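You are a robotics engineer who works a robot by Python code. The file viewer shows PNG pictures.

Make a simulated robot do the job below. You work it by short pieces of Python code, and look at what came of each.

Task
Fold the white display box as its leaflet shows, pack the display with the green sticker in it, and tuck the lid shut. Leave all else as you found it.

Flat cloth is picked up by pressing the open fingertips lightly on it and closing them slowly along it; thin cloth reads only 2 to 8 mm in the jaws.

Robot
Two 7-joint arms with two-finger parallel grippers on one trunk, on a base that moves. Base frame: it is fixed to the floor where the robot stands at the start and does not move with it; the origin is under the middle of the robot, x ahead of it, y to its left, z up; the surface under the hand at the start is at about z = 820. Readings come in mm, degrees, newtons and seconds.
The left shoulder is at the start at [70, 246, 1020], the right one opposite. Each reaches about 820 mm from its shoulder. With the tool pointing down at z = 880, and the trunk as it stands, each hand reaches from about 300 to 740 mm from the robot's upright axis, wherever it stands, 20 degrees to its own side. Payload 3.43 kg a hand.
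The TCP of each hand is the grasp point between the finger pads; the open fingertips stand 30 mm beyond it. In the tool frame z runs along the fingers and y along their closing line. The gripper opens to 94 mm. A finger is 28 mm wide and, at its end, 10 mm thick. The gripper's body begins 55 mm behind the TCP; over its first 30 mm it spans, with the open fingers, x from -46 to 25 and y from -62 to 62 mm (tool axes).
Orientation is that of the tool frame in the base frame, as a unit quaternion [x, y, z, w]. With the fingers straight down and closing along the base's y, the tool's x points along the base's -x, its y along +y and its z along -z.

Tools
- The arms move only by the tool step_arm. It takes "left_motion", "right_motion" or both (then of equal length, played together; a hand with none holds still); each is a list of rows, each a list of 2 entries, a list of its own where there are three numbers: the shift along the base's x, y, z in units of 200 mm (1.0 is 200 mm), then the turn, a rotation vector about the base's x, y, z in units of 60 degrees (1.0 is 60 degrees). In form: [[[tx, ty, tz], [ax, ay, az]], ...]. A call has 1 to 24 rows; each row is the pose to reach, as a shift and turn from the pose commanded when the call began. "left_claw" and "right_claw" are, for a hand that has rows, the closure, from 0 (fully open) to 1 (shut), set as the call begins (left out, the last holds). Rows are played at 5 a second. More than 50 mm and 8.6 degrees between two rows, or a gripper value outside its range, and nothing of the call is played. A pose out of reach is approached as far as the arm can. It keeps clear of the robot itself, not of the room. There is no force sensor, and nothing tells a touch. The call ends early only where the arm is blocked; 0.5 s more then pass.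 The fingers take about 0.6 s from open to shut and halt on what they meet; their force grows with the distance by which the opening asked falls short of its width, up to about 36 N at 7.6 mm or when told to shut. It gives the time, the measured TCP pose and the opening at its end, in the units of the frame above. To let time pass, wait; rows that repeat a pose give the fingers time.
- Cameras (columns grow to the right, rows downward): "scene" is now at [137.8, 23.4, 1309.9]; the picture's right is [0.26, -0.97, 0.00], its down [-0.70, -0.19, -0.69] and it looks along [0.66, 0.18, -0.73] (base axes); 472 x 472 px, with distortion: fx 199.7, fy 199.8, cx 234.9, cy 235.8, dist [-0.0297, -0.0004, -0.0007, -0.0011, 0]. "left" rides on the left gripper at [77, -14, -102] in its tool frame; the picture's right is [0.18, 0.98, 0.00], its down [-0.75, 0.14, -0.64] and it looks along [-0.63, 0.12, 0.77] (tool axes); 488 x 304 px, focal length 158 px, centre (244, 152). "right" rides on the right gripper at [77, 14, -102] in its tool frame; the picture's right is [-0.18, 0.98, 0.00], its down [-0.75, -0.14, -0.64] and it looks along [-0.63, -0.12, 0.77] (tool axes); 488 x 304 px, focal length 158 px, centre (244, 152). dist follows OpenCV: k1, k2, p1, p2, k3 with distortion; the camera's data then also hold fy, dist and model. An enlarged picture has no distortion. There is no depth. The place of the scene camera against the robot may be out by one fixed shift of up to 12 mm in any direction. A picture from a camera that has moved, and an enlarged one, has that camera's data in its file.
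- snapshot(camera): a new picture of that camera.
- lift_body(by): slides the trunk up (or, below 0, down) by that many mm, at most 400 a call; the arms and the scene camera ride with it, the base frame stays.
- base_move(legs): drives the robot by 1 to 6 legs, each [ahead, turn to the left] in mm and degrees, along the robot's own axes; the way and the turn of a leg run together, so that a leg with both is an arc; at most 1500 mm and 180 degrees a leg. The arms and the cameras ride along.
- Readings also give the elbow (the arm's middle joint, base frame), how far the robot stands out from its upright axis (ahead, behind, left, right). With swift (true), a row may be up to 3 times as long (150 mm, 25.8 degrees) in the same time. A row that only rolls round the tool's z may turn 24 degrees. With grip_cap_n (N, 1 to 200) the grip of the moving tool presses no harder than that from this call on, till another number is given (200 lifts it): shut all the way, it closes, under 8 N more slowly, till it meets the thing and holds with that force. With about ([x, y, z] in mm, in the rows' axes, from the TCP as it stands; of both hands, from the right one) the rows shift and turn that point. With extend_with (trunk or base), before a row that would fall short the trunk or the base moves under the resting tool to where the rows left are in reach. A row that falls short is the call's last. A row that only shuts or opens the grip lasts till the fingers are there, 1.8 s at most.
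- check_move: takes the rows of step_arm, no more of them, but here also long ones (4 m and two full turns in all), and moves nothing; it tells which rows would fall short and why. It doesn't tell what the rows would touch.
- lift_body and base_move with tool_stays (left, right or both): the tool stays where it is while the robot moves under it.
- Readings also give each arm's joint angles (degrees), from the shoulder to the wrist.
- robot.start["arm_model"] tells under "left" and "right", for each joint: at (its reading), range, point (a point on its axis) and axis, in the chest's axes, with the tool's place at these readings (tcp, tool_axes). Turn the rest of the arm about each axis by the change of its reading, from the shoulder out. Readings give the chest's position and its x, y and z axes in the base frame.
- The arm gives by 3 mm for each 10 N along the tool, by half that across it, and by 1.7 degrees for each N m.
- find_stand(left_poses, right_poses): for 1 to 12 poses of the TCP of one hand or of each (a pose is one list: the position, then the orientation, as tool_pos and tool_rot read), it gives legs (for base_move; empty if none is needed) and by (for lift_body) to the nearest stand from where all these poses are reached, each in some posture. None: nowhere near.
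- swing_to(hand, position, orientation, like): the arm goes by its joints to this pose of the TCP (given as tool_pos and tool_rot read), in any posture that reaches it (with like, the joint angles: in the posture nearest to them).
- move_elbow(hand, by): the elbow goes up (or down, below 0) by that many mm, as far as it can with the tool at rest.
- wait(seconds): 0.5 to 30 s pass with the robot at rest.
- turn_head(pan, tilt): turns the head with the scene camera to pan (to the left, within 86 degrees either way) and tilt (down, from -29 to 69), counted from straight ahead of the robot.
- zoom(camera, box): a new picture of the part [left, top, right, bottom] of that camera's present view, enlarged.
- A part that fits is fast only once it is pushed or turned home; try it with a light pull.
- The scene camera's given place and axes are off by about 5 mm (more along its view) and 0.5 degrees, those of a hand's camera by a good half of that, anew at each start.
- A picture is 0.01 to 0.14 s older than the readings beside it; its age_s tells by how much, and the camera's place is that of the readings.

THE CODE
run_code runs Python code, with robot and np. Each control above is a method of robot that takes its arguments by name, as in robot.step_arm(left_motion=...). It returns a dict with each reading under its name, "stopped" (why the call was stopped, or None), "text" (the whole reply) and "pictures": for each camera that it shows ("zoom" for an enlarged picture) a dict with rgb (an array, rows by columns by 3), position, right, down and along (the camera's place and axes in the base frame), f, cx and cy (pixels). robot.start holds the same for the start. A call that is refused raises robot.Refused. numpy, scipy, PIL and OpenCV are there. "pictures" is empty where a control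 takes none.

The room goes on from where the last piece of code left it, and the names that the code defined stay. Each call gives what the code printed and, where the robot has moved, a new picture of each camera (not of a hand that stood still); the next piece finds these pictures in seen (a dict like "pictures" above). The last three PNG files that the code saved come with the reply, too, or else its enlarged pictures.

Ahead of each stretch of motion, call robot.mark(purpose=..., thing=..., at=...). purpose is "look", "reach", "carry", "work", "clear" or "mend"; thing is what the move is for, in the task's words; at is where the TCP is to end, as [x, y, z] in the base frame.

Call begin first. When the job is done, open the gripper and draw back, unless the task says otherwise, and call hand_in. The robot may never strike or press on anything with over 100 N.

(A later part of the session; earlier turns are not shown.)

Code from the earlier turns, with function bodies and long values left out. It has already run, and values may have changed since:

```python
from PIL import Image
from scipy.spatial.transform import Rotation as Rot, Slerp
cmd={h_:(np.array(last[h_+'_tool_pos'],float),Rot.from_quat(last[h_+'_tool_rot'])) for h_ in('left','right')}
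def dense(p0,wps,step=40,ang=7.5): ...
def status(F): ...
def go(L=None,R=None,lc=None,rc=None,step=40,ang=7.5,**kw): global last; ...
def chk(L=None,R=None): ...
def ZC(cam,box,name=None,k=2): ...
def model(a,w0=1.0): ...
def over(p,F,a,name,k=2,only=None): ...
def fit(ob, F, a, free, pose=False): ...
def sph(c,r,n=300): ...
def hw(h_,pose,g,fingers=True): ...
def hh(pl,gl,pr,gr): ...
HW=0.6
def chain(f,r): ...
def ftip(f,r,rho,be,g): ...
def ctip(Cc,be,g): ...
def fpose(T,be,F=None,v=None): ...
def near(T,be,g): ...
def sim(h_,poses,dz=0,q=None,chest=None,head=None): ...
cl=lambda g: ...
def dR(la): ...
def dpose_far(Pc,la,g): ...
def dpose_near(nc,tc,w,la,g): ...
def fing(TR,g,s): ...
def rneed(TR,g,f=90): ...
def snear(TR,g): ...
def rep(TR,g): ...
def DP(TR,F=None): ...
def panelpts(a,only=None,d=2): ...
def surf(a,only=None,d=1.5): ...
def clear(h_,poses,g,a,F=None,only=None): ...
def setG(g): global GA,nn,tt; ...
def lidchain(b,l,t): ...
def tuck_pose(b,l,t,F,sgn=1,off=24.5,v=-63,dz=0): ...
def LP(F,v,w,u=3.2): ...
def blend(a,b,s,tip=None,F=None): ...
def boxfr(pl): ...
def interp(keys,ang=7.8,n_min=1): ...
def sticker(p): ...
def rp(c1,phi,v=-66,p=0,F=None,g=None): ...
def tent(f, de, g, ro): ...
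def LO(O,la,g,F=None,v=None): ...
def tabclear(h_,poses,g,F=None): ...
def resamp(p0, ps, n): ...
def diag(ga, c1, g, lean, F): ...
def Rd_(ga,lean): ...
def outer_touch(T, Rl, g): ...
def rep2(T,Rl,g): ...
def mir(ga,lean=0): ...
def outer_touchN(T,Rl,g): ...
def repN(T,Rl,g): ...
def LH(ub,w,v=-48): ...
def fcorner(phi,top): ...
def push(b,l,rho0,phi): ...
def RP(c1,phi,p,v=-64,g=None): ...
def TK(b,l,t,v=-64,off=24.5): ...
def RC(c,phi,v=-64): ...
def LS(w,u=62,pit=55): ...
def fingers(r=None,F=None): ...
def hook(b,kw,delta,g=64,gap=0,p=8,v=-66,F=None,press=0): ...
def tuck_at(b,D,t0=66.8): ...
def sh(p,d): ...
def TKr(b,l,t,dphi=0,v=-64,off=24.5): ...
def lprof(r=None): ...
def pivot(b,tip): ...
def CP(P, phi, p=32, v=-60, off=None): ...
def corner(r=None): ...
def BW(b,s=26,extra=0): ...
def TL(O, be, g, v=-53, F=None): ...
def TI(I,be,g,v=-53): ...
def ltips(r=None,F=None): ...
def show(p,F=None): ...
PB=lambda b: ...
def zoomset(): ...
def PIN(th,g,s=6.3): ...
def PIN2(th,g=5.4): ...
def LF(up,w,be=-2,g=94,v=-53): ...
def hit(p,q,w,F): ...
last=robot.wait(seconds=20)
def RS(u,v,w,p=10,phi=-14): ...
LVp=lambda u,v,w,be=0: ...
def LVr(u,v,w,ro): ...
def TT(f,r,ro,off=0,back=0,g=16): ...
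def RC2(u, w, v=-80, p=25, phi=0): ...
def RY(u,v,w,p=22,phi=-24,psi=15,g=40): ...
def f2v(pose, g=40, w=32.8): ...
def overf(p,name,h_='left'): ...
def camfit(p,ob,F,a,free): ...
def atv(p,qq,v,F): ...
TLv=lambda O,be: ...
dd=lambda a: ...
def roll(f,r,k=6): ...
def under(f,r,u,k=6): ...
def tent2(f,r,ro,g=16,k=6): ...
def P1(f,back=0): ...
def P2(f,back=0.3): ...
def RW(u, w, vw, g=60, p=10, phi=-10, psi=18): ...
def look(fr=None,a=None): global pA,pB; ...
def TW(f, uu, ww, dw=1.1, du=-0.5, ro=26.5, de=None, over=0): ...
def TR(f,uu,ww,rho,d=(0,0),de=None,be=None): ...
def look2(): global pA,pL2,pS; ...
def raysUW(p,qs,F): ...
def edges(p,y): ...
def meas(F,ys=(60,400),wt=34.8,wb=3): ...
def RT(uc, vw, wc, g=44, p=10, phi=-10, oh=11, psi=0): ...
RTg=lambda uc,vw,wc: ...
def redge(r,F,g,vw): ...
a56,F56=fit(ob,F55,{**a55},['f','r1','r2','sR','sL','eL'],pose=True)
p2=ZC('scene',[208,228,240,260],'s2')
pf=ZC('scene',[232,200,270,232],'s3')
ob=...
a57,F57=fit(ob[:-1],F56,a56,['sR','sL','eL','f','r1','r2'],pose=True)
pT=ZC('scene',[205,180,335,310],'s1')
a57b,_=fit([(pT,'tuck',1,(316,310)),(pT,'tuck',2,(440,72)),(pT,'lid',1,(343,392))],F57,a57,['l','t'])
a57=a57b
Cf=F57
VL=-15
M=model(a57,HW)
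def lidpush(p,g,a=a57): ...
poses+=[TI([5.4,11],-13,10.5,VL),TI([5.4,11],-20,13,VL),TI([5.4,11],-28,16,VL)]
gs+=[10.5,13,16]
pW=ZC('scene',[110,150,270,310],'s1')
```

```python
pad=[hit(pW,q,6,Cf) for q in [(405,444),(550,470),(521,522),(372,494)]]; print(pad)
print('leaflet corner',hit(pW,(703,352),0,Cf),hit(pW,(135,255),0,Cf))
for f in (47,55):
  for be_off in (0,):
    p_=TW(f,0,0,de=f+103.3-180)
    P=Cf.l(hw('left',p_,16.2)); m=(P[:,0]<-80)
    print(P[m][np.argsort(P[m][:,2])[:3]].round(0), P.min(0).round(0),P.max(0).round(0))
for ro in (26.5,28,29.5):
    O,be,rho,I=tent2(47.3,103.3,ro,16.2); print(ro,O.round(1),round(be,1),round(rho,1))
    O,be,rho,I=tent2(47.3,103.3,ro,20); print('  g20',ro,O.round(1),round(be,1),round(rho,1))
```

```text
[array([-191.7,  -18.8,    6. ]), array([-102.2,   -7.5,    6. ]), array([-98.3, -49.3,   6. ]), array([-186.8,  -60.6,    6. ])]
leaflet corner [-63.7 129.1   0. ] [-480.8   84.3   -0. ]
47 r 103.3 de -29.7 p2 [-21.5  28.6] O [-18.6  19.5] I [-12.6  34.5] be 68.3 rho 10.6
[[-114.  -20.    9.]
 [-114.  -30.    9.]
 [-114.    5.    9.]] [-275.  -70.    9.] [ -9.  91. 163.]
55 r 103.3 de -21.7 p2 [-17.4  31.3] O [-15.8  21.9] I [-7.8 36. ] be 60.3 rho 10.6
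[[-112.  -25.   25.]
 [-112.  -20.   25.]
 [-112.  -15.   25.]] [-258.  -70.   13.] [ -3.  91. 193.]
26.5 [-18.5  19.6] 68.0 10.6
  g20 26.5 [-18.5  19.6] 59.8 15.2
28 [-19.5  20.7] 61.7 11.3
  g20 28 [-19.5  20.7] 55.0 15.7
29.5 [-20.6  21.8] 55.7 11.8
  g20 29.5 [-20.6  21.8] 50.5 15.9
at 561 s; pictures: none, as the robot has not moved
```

```python
def TWW(f,ro,r=103.3,dbe=6,d=(-0.5,1.1)):
    O,be,rho,I=tent2(f,r,ro,16.2); return TLv(O+np.array(d),be+dbe)
P0=TWW(47.3,29.0,dbe=5,d=(0,0.5))
way=[LVr(14,112,58,8),LVr(2,50,62,0),TL([-40,52],25,16.2,-8),sh(P0,[-16,0,5]),sh(P0,[-4,0,0])]
ds=dense(cmd['left'],way,10,4)
def leafclear(p,g):
    P=Cf.l(hw('left',p,g)); vv=129+(P[:,0]+64)*0.108
    return float(np.hypot(np.maximum(P[:,0]+60,0),np.maximum(vv-P[:,1],0)).min().round(0))
def padclear(p,g):
    P=Cf.l(hw('left',p,g)); return float(np.sqrt(np.maximum(P[:,0]+95,0)**2+np.maximum(P[:,2]-8,0)**2).min().round(0))
print(clear('left',ds,16.2,a57,Cf))
print([leafclear(p,16.2) for p in ds]); print([padclear(p,16.2) for p in ds]); print(padclear(P0,16.2))
chk(L=way+[TWW(f,28.5) for f in (60,75,90)]+[TLv([0,13],0),TI([5.4,11],-13,10.5,VL)])
```

```text
[1.0, 3.0, 6.0, 8.0, 10.0, 12.0, 14.0, 16.0, 17.0, 17.0, 16.0, 16.0, 16.0, 17.0, 19.0, 21.0, 24.0, 26.0, 25.0, 23.0, 21.0, 19.0, 18.0, 16.0, 15.0, 14.0, 14.0, 13.0, 8.0, 3.0]
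[29.0, 27.0, 25.0, 22.0, 24.0, 29.0, 30.0, 28.0, 26.0, 24.0, 13.0, 4.0, 0.0, 2.0, 8.0, 15.0, 21.0, 27.0, 27.0, 26.0, 26.0, 26.0, 27.0, 27.0, 27.0, 27.0, 27.0, 27.0, 28.0, 29.0]
[102.0, 102.0, 102.0, 103.0, 102.0, 100.0, 99.0, 98.0, 97.0, 96.0, 91.0, 86.0, 82.0, 77.0, 73.0, 69.0, 64.0, 60.0, 59.0, 58.0, 55.0, 51.0, 47.0, 44.0, 41.0, 34.0, 25.0, 17.0, 14.0, 12.0]
12.0
every row is in reach
at 561 s; pictures: scene
```

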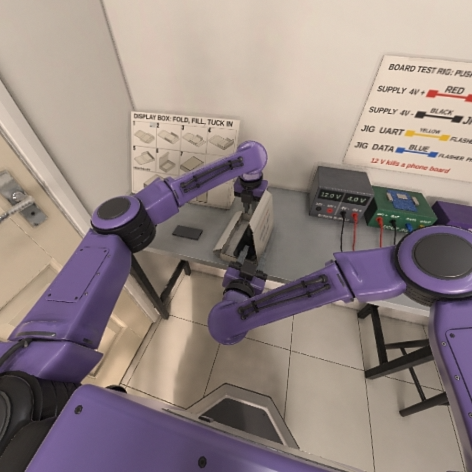

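```python
way=[LVr(14,112,58,8),LVr(2,12,62,0),TL([-36,52],25,16.2,-15),sh(P0,[-16,0,5]),sh(P0,[-4,0,0])]
ds=dense(cmd['left'],way,10,4)
c1=clear('left',ds,16.2,a57,Cf); c2=[leafclear(p,16.2) for p in ds]; c3=[hh(p,16.2,cmd['right'],41) for p in ds]
print(c1,c2,min(c3))
if min(c2)>15 and min(c3)>20:
    robot.mark(purpose='reach',thing='front wall of the display box',at=list(way[-1][0]))
    go(L=way,step=25,ang=7)
    status(Cf); print(ltips())
    pA=ZC('scene',[208,222,246,260],'a'); pL=ZC('left',[200,90,300,190],'b'); pR=ZC('right',[190,20,430,180],'c')
```

```text
[1.0, 3.0, 6.0, 8.0, 9.0, 10.0, 12.0, 13.0, 14.0, 15.0, 16.0, 17.0, 18.0, 19.0, 17.0, 17.0, 17.0, 18.0, 19.0, 22.0, 24.0, 23.0, 21.0, 19.0, 17.0, 16.0, 15.0, 14.0, 14.0, 13.0, 13.0, 8.0, 3.0] [29.0, 27.0, 25.0, 22.0, 25.0, 30.0, 32.0, 31.0, 30.0, 29.0, 30.0, 31.0, 34.0, 38.0, 30.0, 26.0, 25.0, 26.0, 29.0, 31.0, 34.0, 33.0, 32.0, 32.0, 31.0, 30.0, 30.0, 29.0, 28.0, 28.0, 27.0, 28.0, 29.0] 70.0
left tip [-19.8 -17.5  27.8] err [ 0.3 -2.5 -0.2] [ 0.3  0.1 -0.2] w 16.3 q [66.5, 54.0, 113.1, 78.6, -15.3, -91.6, -145.1]
right tip [ 92.9 -60.4  36.1] err [-0.5 -3.7  3.3] [-0.   0.6  0.2] w 40.8 q [107.0, -6.2, 59.6, 110.8, -17.6, 128.8, -87.5]
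t 565.0 chest [16.7, 10.6, 1018.2] stopped None
[array([-23.6, -17.5,  20.5]), array([-16.1, -17.6,  35. ])]
at 565 s; pictures: scene, left, a.png, b.png, c.png
```

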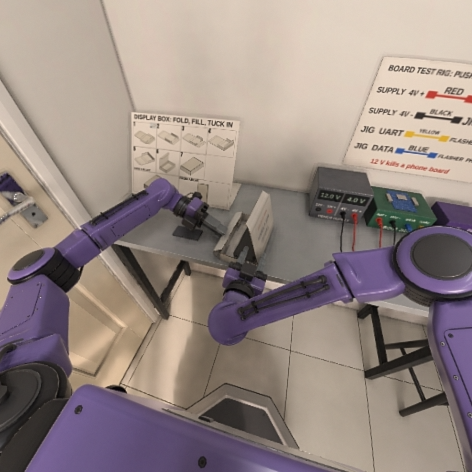

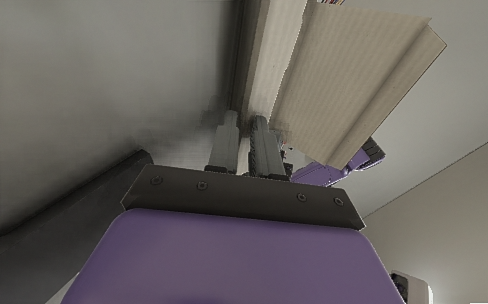

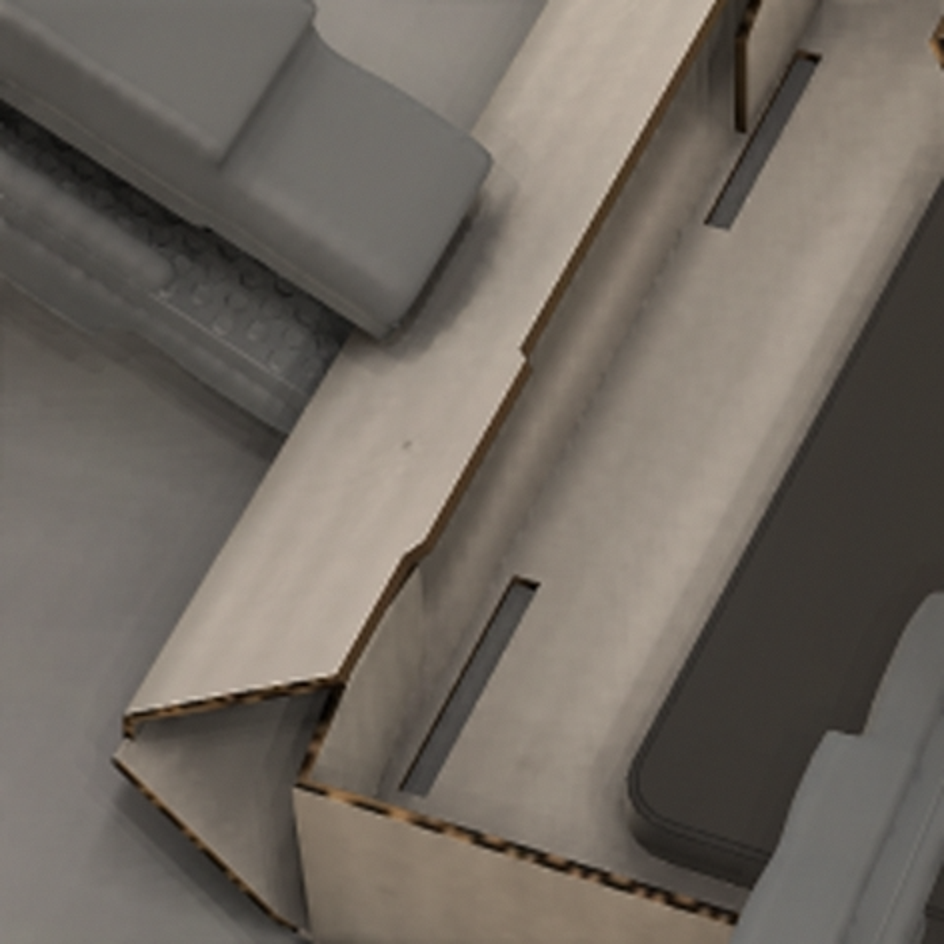

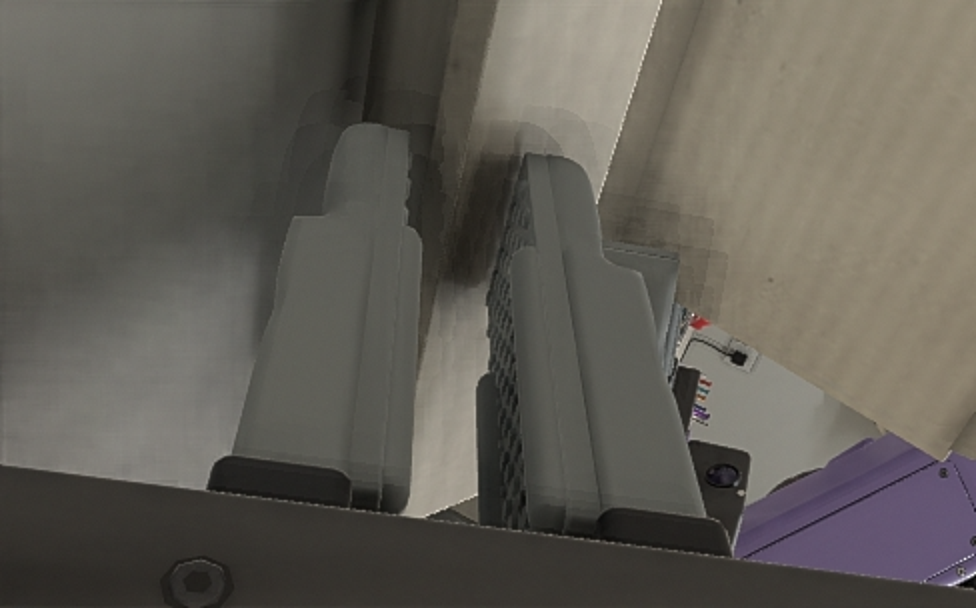

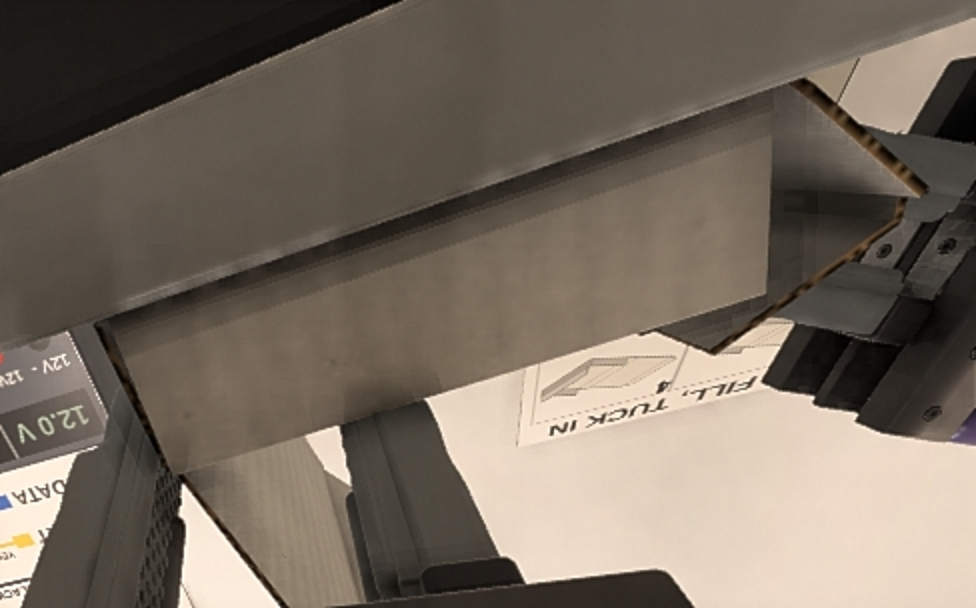

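```python
way=[TWW(f,ro,dbe=6) for f,ro in ((49,29),(57,29),(65,28.8),(72,28.5),(79,28.2))]
robot.mark(purpose='work',thing='front wall of the display box',at=list(way[-1][0]))
go(L=way,step=6,ang=5)
status(Cf); print(ltips())
pA=ZC('scene',[210,226,244,260],'a'); pB=ZC('scene',[232,198,270,236],'b'); pR=ZC('right',[190,20,430,180],'c')
```

```text
left tip [ -1.  -16.8  31.3] err [-1.3 -1.9 -1.4] [ 0.3  0.3 -0.1] w 16.3 q [81.0, 50.2, 104.6, 87.1, -36.9, -95.6, -122.6]
right tip [ 93.  -60.5  36.2] err [-0.5 -3.8  3.3] [ 0.1  0.6 -0. ] w 40.8 q [107.0, -6.3, 59.6, 110.8, -17.6, 128.8, -87.5]
t 567.4 chest [16.6, 10.8, 1018.3] stopped None
[array([ -7.6, -16.7,  26.6]), array([  5.7, -16.8,  36. ])]
at 567 s; pictures: scene, left, a.png, b.png, c.png
```

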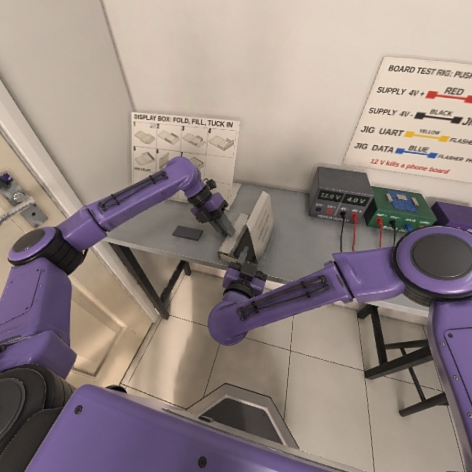

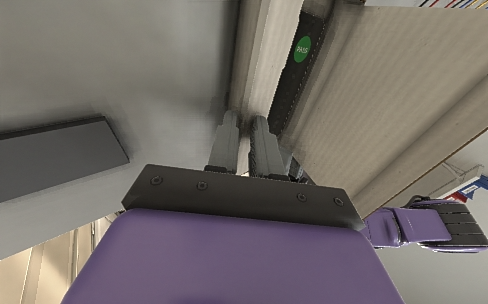

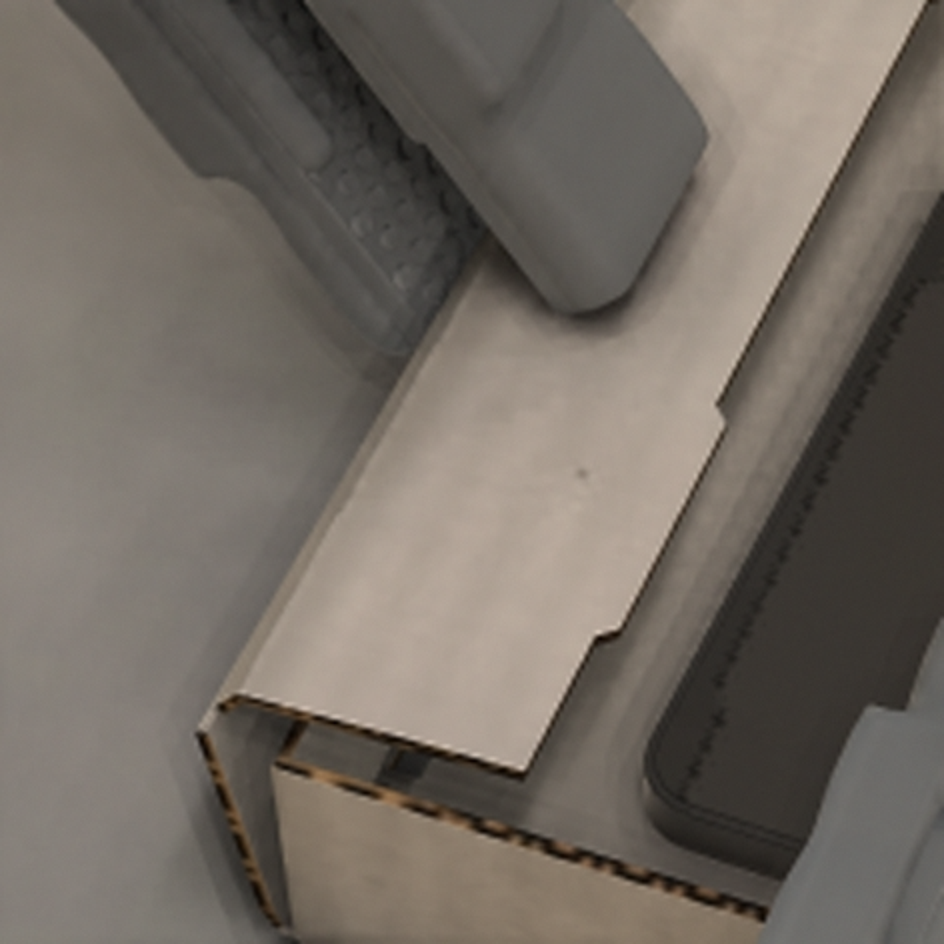

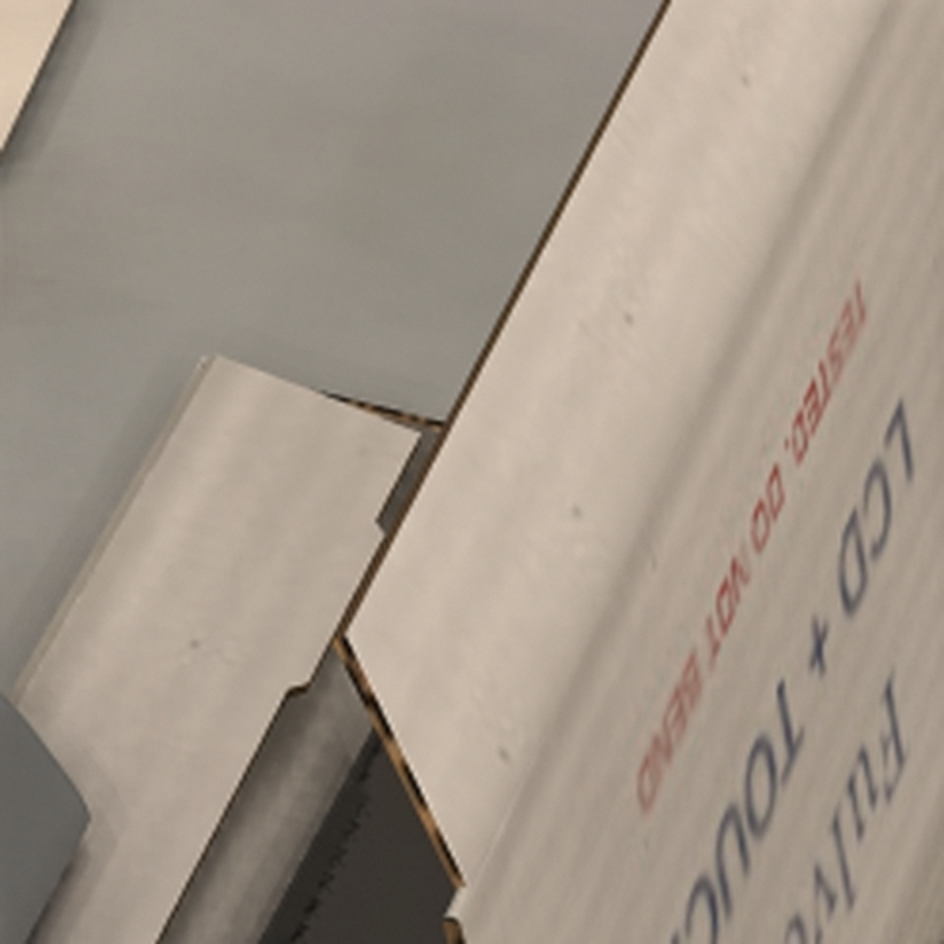

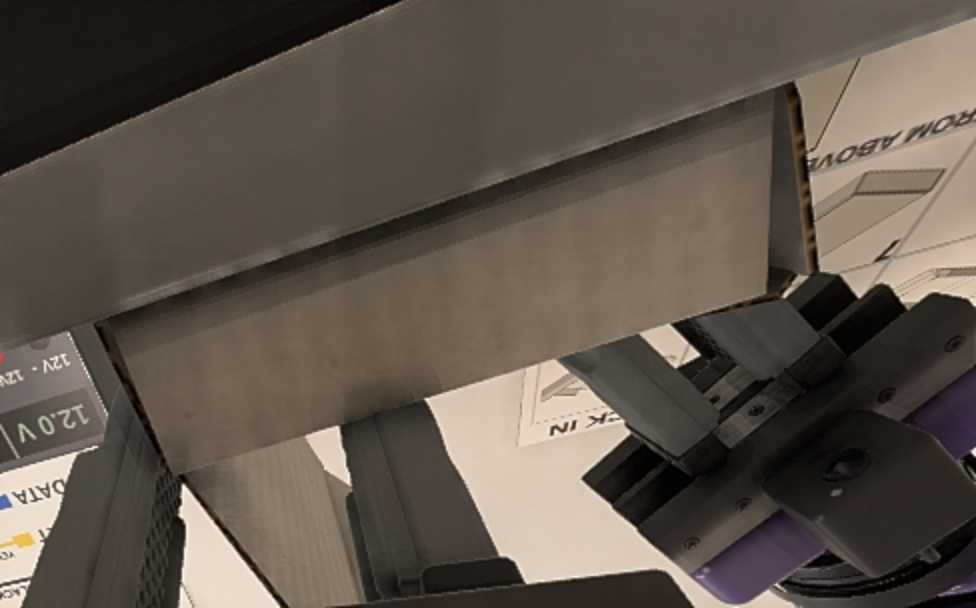

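```python
a58,F58=fit([(pA,'front',0,(278,930)),(pA,'front',1,(200,733)),(pA,'inner',0,(238,699)),(pA,'inner',1,(526,771)),(pA,'sideR',1,(276,765)),(pB,'inner',11,(216,358)),(pB,'inner',10,(421,433))],F57,a57,['f','r1','r2','sR'],pose=True)
M=model(a58,HW); print(M['inner'][[0,1]].round(1), under(a58['f'],a58['r1']+a58['r2'],1.5))
```

```text
{'f': 77.5, 'r1': 63.9, 'r2': 41.6, 'sR': 85.7, 'du': 0.5, 'dv': -0.3, 'dth': -0.1} res mm [0.4, 0.7, 0.1, -0.5, 0.1, 0.1, -0.1, 0.2, -0.4, -0.2, 0.2, -0.1, -0.2, -0.2]
[[ -4.  -91.5  35.3]
 [ 26.4 -88.5  33.7]] 34.53305384295023
at 567 s; pictures: none, as the robot has not moved
```

```python
way=[TWW(f,ro,dbe=db,d=(-0.5,1.3)) for f,ro,db in ((85,28,6),(90.7,27.5,4))]
robot.mark(purpose='work',thing='front wall of the display box',at=list(way[-1][0]))
go(L=way,step=5,ang=5)
status(Cf); print(ltips())
pA=ZC('scene',[210,228,244,262],'a'); pB=ZC('scene',[232,198,270,236],'b'); pL2=ZC('left',[215,0,315,160],'c')
```

```text
left tip [  5.8 -16.7  30.3] err [-1.  -1.8 -1.3] [ 0.3  0.1 -0.2] w 16.5 q [86.8, 46.4, 99.6, 88.4, -41.9, -100.0, -113.9]
right tip [ 93.1 -60.6  36.1] err [-0.4 -3.9  3.3] [-0.   0.6 -0.2] w 40.8 q [107.0, -6.3, 59.6, 110.8, -17.5, 128.9, -87.5]
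t 568.8 chest [16.7, 10.8, 1018.3] stopped None
[array([ -1.7, -16.7,  27. ]), array([ 13.3, -16.7,  33.7])]
at 569 s; pictures: scene, left, a.png, b.png, c.png
```

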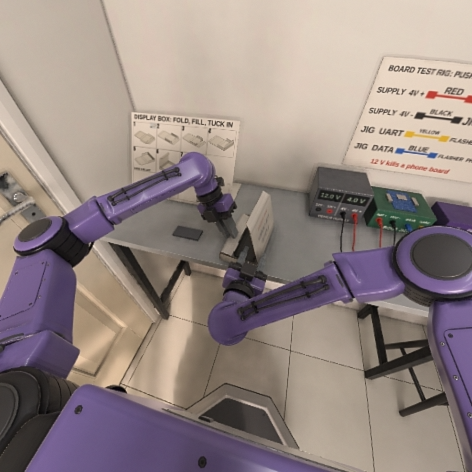

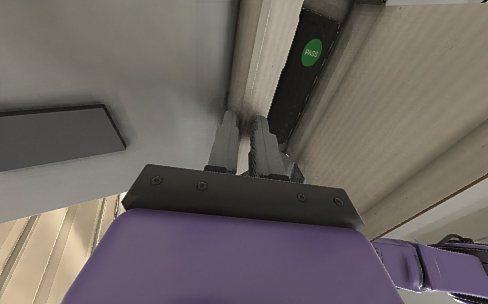

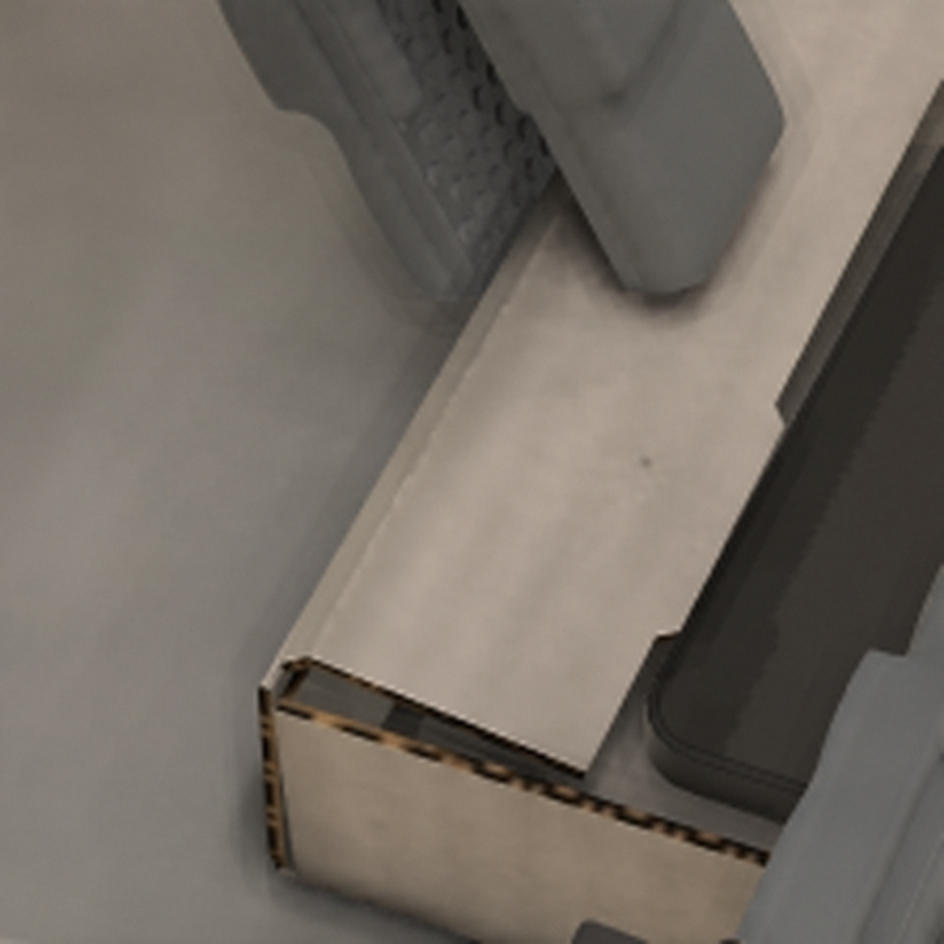

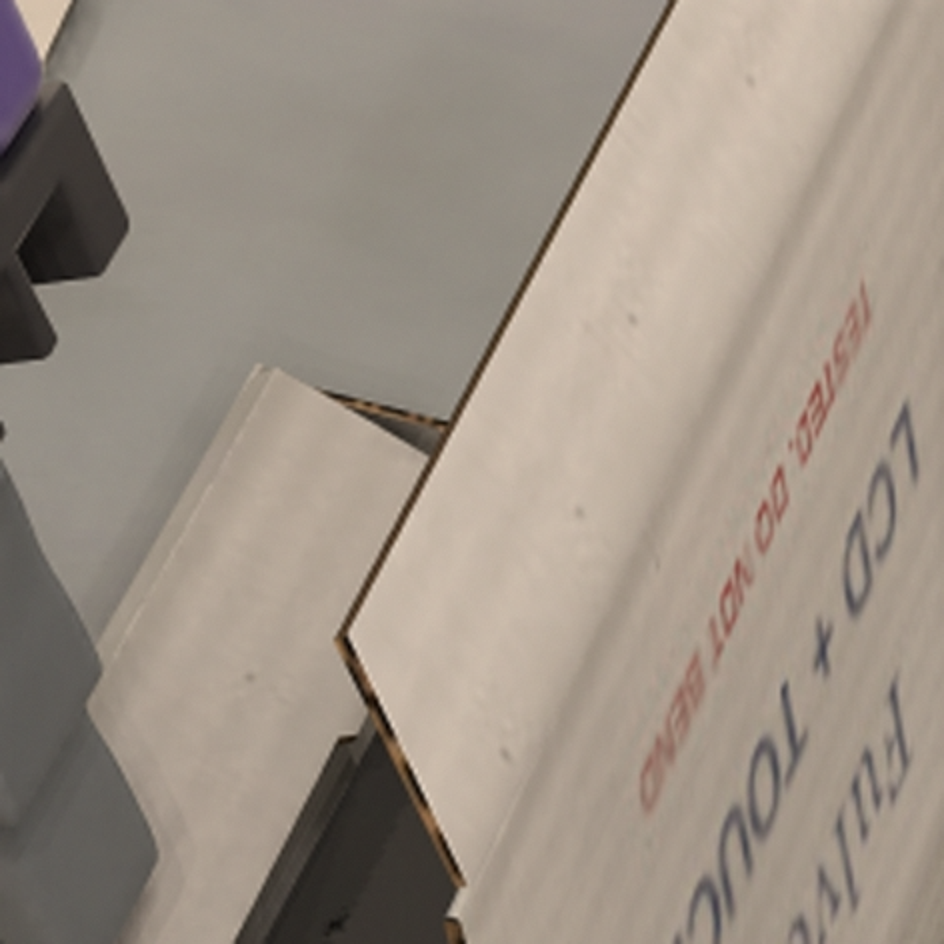

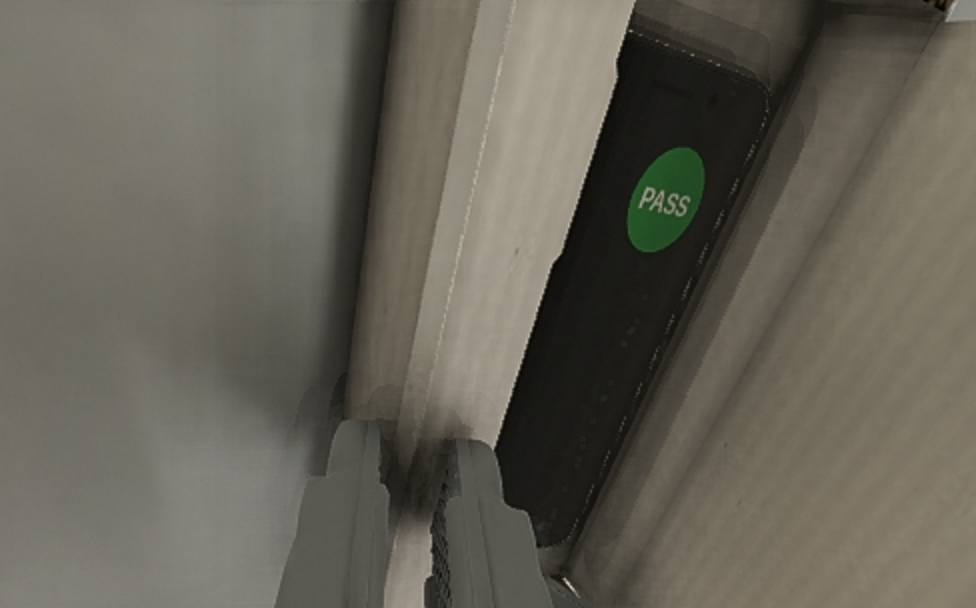

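```python
a59,F59=fit([(pA,'front',0,(281,868)),(pA,'front',1,(266,690)),(pA,'inner',0,(307,661)),(pA,'inner',1,(585,779)),(pA,'sideR',1,(280,705)),(pB,'inner',11,(276,369))],F57,a58,['f','r1','r2','sR'],pose=True)
M=model(a59,HW); print(M['inner'][[0,1]].round(1))
print(tent2(90.7,103.3,27.5,16.2))
```

```text
{'f': 90.1, 'r1': 62.0, 'r2': 46.0, 'sR': 86.0, 'du': 0.8, 'dv': 0.1, 'dth': -0.3} res mm [0.3, 1.0, 0.1, -0.6, 0.2, 0.0, -0.1, -0.0, -0.5, -0.3, 0.0, -0.1]
[[  3.6 -91.5  35.5]
 [ 32.6 -88.5  26. ]]
(array([-0.4139765 , 28.10711042]), np.float64(20.326681145361007), np.float64(11.117770810060206), array([14.77720534, 33.73454272]))
at 569 s; pictures: none, as the robot has not moved
```

```python
way=[TLv([-0.6,26.5],16),TLv([-0.4,20.5],0),TLv([-0.4,14],0)]
robot.mark(purpose='work',thing='inner wall of the display box',at=list(way[-1][0]))
go(L=way,step=4,ang=4)
status(Cf); print(ltips())
pA=ZC('scene',[210,228,244,262],'a'); pB=ZC('scene',[232,198,270,236],'b'); pL2=ZC('left',[215,0,315,160],'c')
```

```text
left tip [  6.4 -16.5  13.5] err [-1.5 -1.5  0.6] [ 0.1  0.4 -0.4] w 15.9 q [94.6, 36.0, 89.7, 88.5, -49.3, -113.4, -96.9]
right tip [ 93.4 -60.2  36.2] err [-0.1 -3.5  3.4] [-0.   0.6 -0.2] w 41.0 q [107.1, -6.3, 59.7, 110.7, -17.4, 129.0, -87.6]
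t 571.2 chest [18.0, 10.1, 1016.6] stopped None
[array([ -1.5, -16.4,  13.6]), array([ 14.4, -16.5,  13.4])]
at 571 s; pictures: scene, left, a.png, b.png, c.png
```

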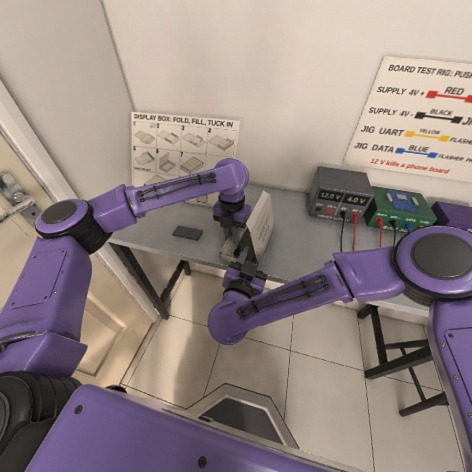

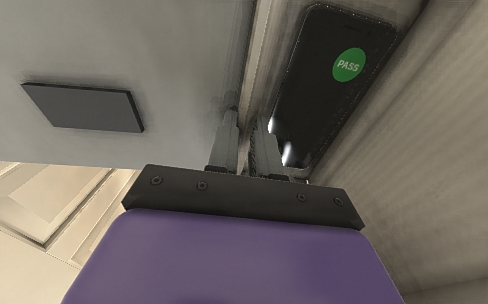

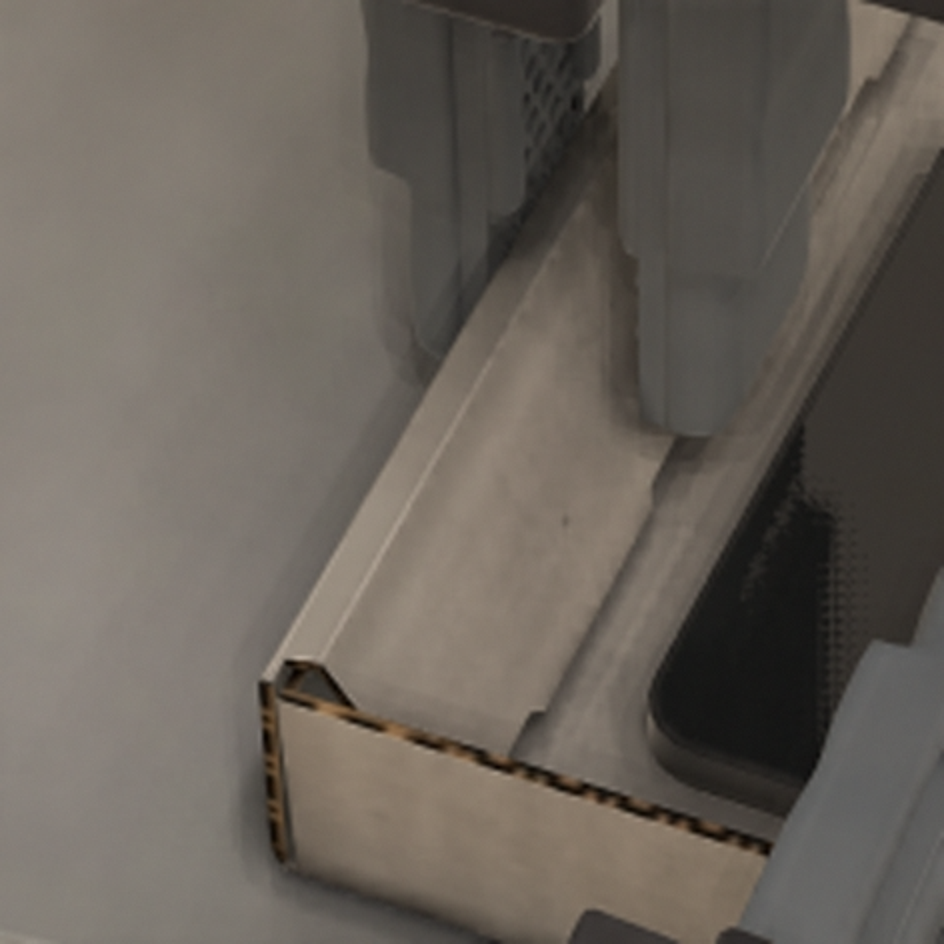

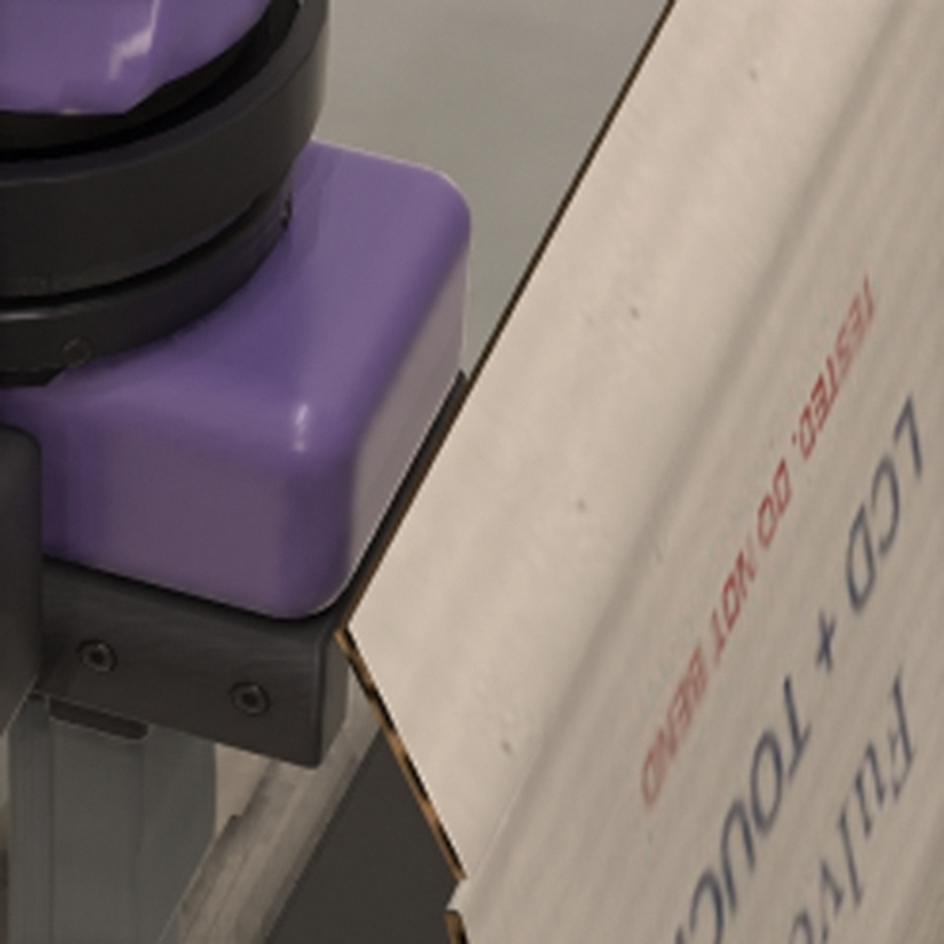

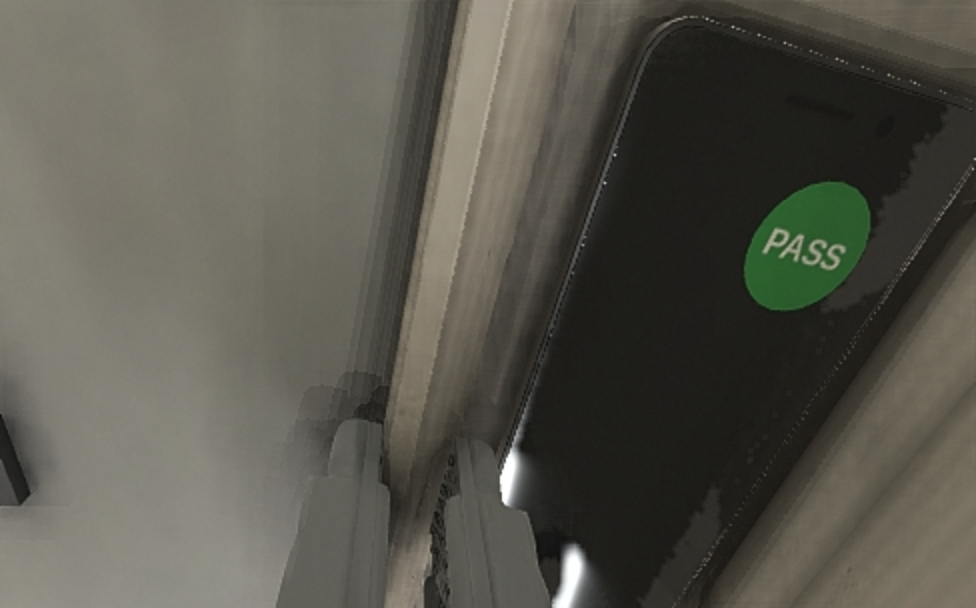

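```python
def TU(ut,wi,be,g):
    b=np.radians(-be); Ow=wi+g*np.sin(b); return TL([ut-(33.6-Ow)*np.tan(b),Ow],be,g,VL)
def padtop():
    O,I=ltips(); Rm=Cf.R.T@Rot.from_quat(last['left_tool_rot']).as_matrix(); z=Rm[:,2]
    return round(float(O[0]+(33.6-O[2])*z[0]/z[2]),1)
print('before',padtop())
way=[TU(-2.4,13.8,-6,16.2)]
robot.mark(purpose='work',thing='inner wall of the display box',at=list(way[-1][0]))
go(L=way,step=3,ang=3)
status(Cf); print(ltips(),padtop())
pA=ZC('scene',[210,228,244,262],'a'); pL2=ZC('left',[235,0,315,130],'c')
```

```text
before -1.3
left tip [  4.4 -18.5  11.4] err [ 0.3 -3.6 -2.2] [ 0.1  0.1 -0. ] w 15.9 q [97.0, 33.3, 86.3, 87.9, -49.3, -116.6, -93.1]
right tip [ 93.3 -60.2  36.1] err [-0.1 -3.5  3.3] [-0.   0.6 -0. ] w 41.0 q [107.1, -6.3, 59.7, 110.7, -17.4, 129.0, -87.6]
t 572.0 chest [18.3, 10.0, 1016.6] stopped None
[array([ -3.5, -18.5,  12.2]), array([ 12.3, -18.5,  10.5])] -1.2
at 572 s; pictures: scene, left, a.png, c.png
```

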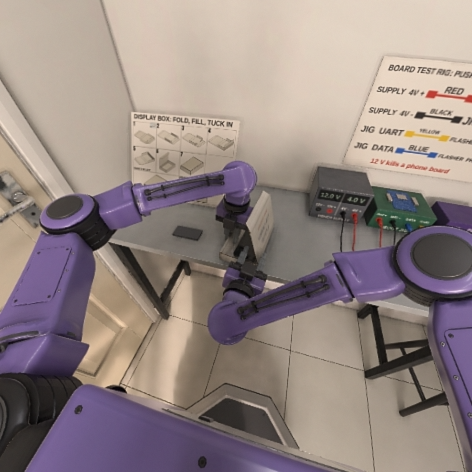

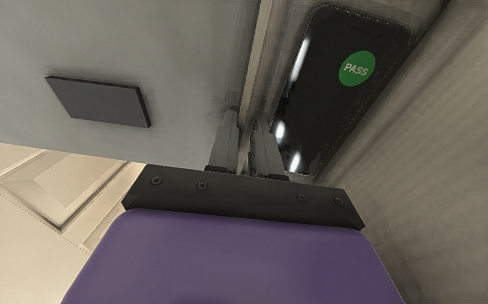

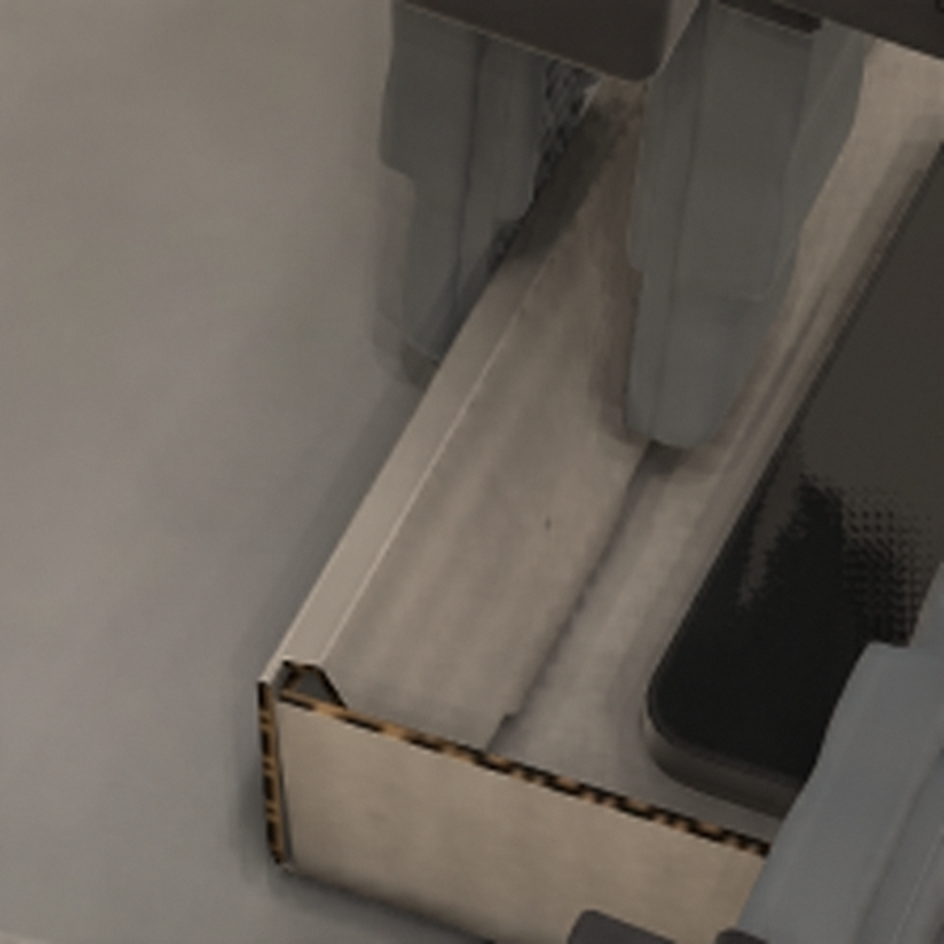

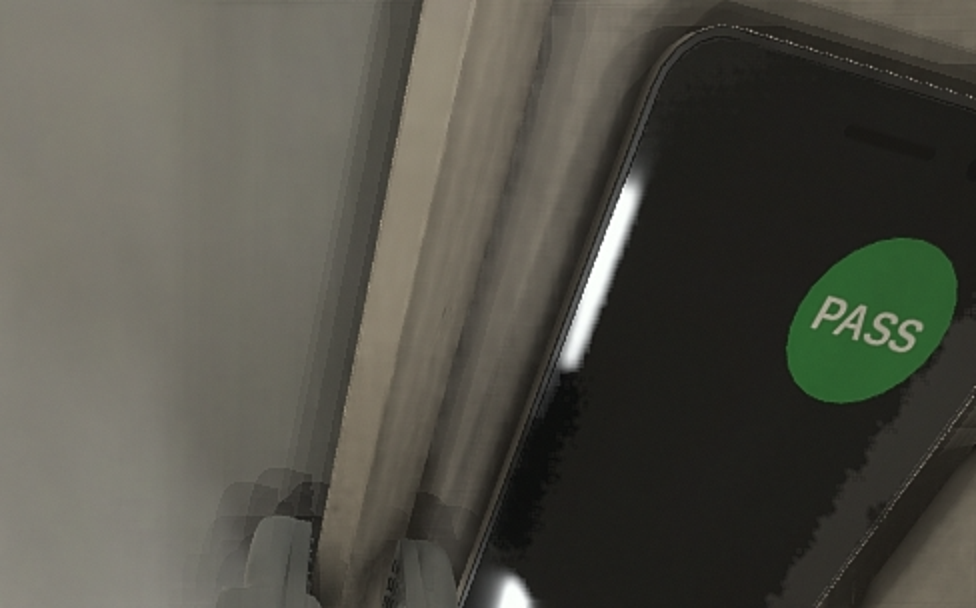

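```python
robot.mark(purpose='work',thing='inner wall of the display box',at=list(TU(-3.6,15,-9,13.1)[0]))
go(L=[TU(-3.6,15.2,-6,16.2)],step=3,ang=3)
print(ltips(),padtop())
go(L=[TU(-3.6,15.0,-9,13.1)],lc=cl(13.1),step=3,ang=3)
status(Cf); print(ltips(),padtop())
pA=ZC('scene',[210,228,244,262],'a'); pL2=ZC('left',[235,0,315,130],'c')
```

```text
[array([ -4.1, -17. ,  13.6]), array([ 11.5, -17. ,  11.9])] -2.0
left tip [  1.6 -17.5  13.5] err [ 1.  -2.6 -1.5] [ 0.1 -0.  -0. ] w 13.5 q [98.3, 32.2, 84.6, 87.6, -49.0, -118.4, -91.6]
right tip [ 93.1 -60.1  36.2] err [-0.3 -3.4  3.4] [-0.1  0.7  0.1] w 41.0 q [107.1, -6.2, 59.7, 110.8, -17.5, 128.8, -87.6]
t 573.4 chest [18.4, 9.9, 1016.7] stopped None
[array([ -5. , -17.5,  14.5]), array([  8.3, -17.5,  12.4])] -2.0
at 573 s; pictures: scene, a.png, c.png
```

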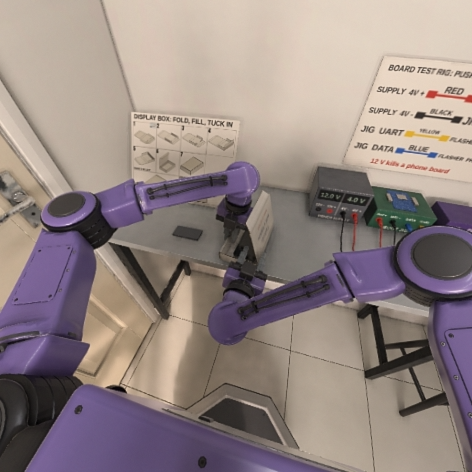

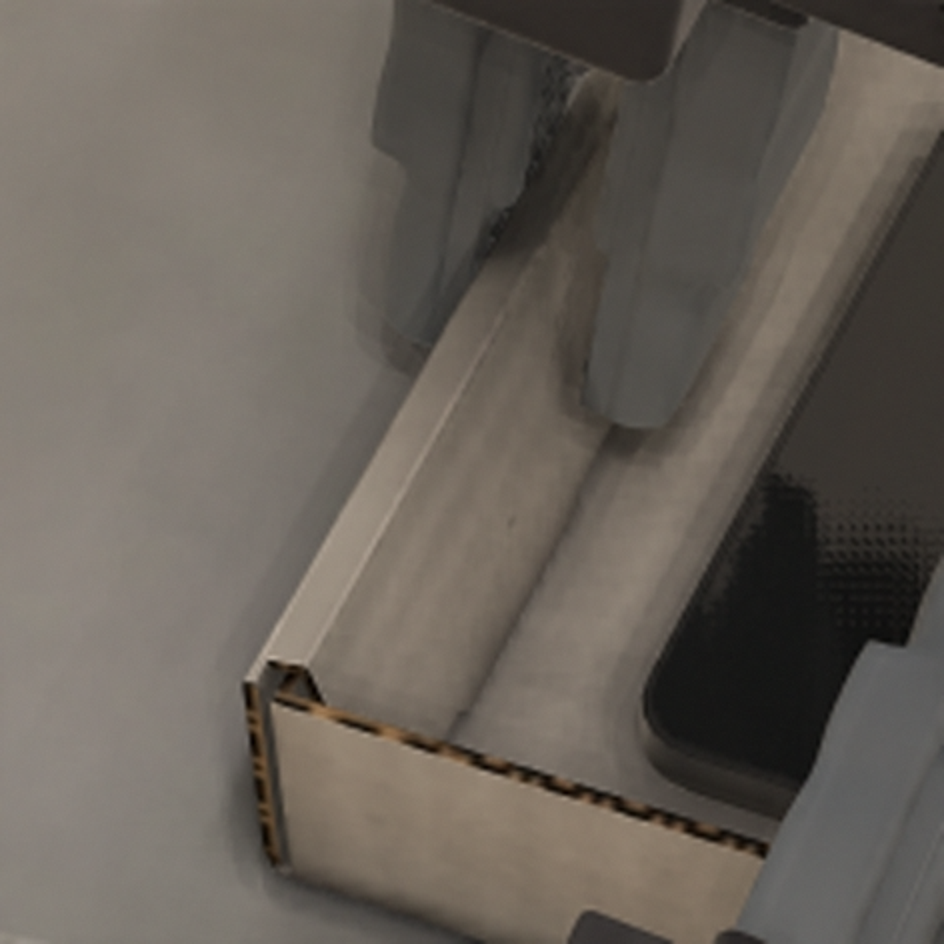

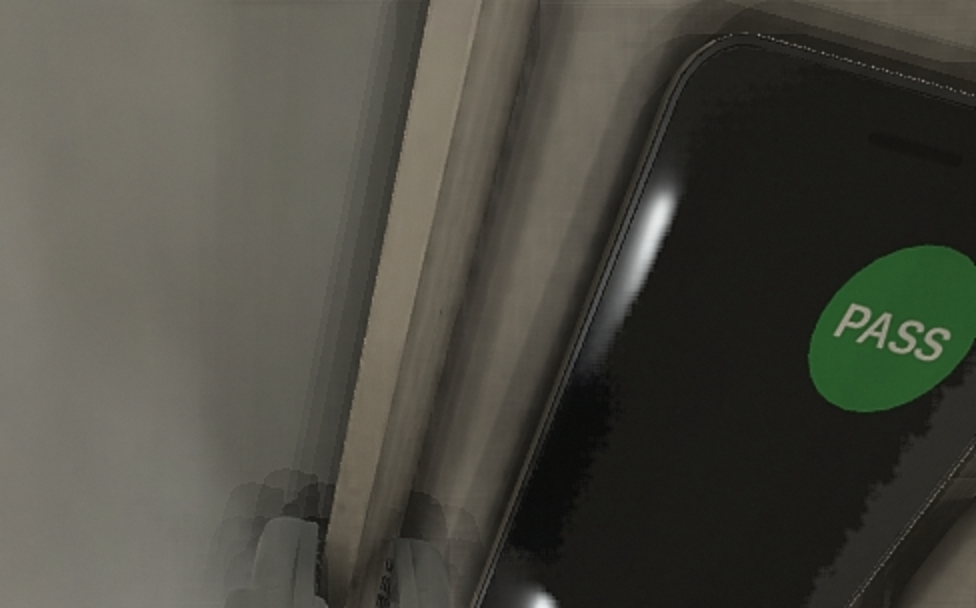

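```python
a60,F60=fit([(pA,'front',0,(274,866)),(pA,'front',1,(250,686)),(pA,'inner',0,(302,666)),(pA,'sideR',1,(272,703))],F57,a59,['f','r1','sR'],pose=True)
meas(F57)
im=Image.open('c.png').convert('RGB'); Image.fromarray(np.clip(np.array(im).astype(float)*2.0-50,0,255).astype('uint8')).save('c.png')
```

```text
{'f': 89.3, 'r1': 99.5, 'sR': 84.8, 'du': -19.0, 'dv': -2.2, 'dth': 11.6} res mm [0.2, 0.8, 0.4, -0.7, -0.3, -0.1, -0.3, -0.1]
60 [(418, 62, -3.3, -6.2), (468, -24, 2.3, 1.1), (535, 8, 9.8, 10.7), (692, -21, 26.8, 32.3)]
400 [(352, 48, -3.5, -6.3), (391, -24, 2.2, 0.9), (433, -20, 8.3, 8.7), (553, 0, 25.0, 30.0), (559, -9, 25.8, 31.1)]
at 573 s; pictures: c.png
```

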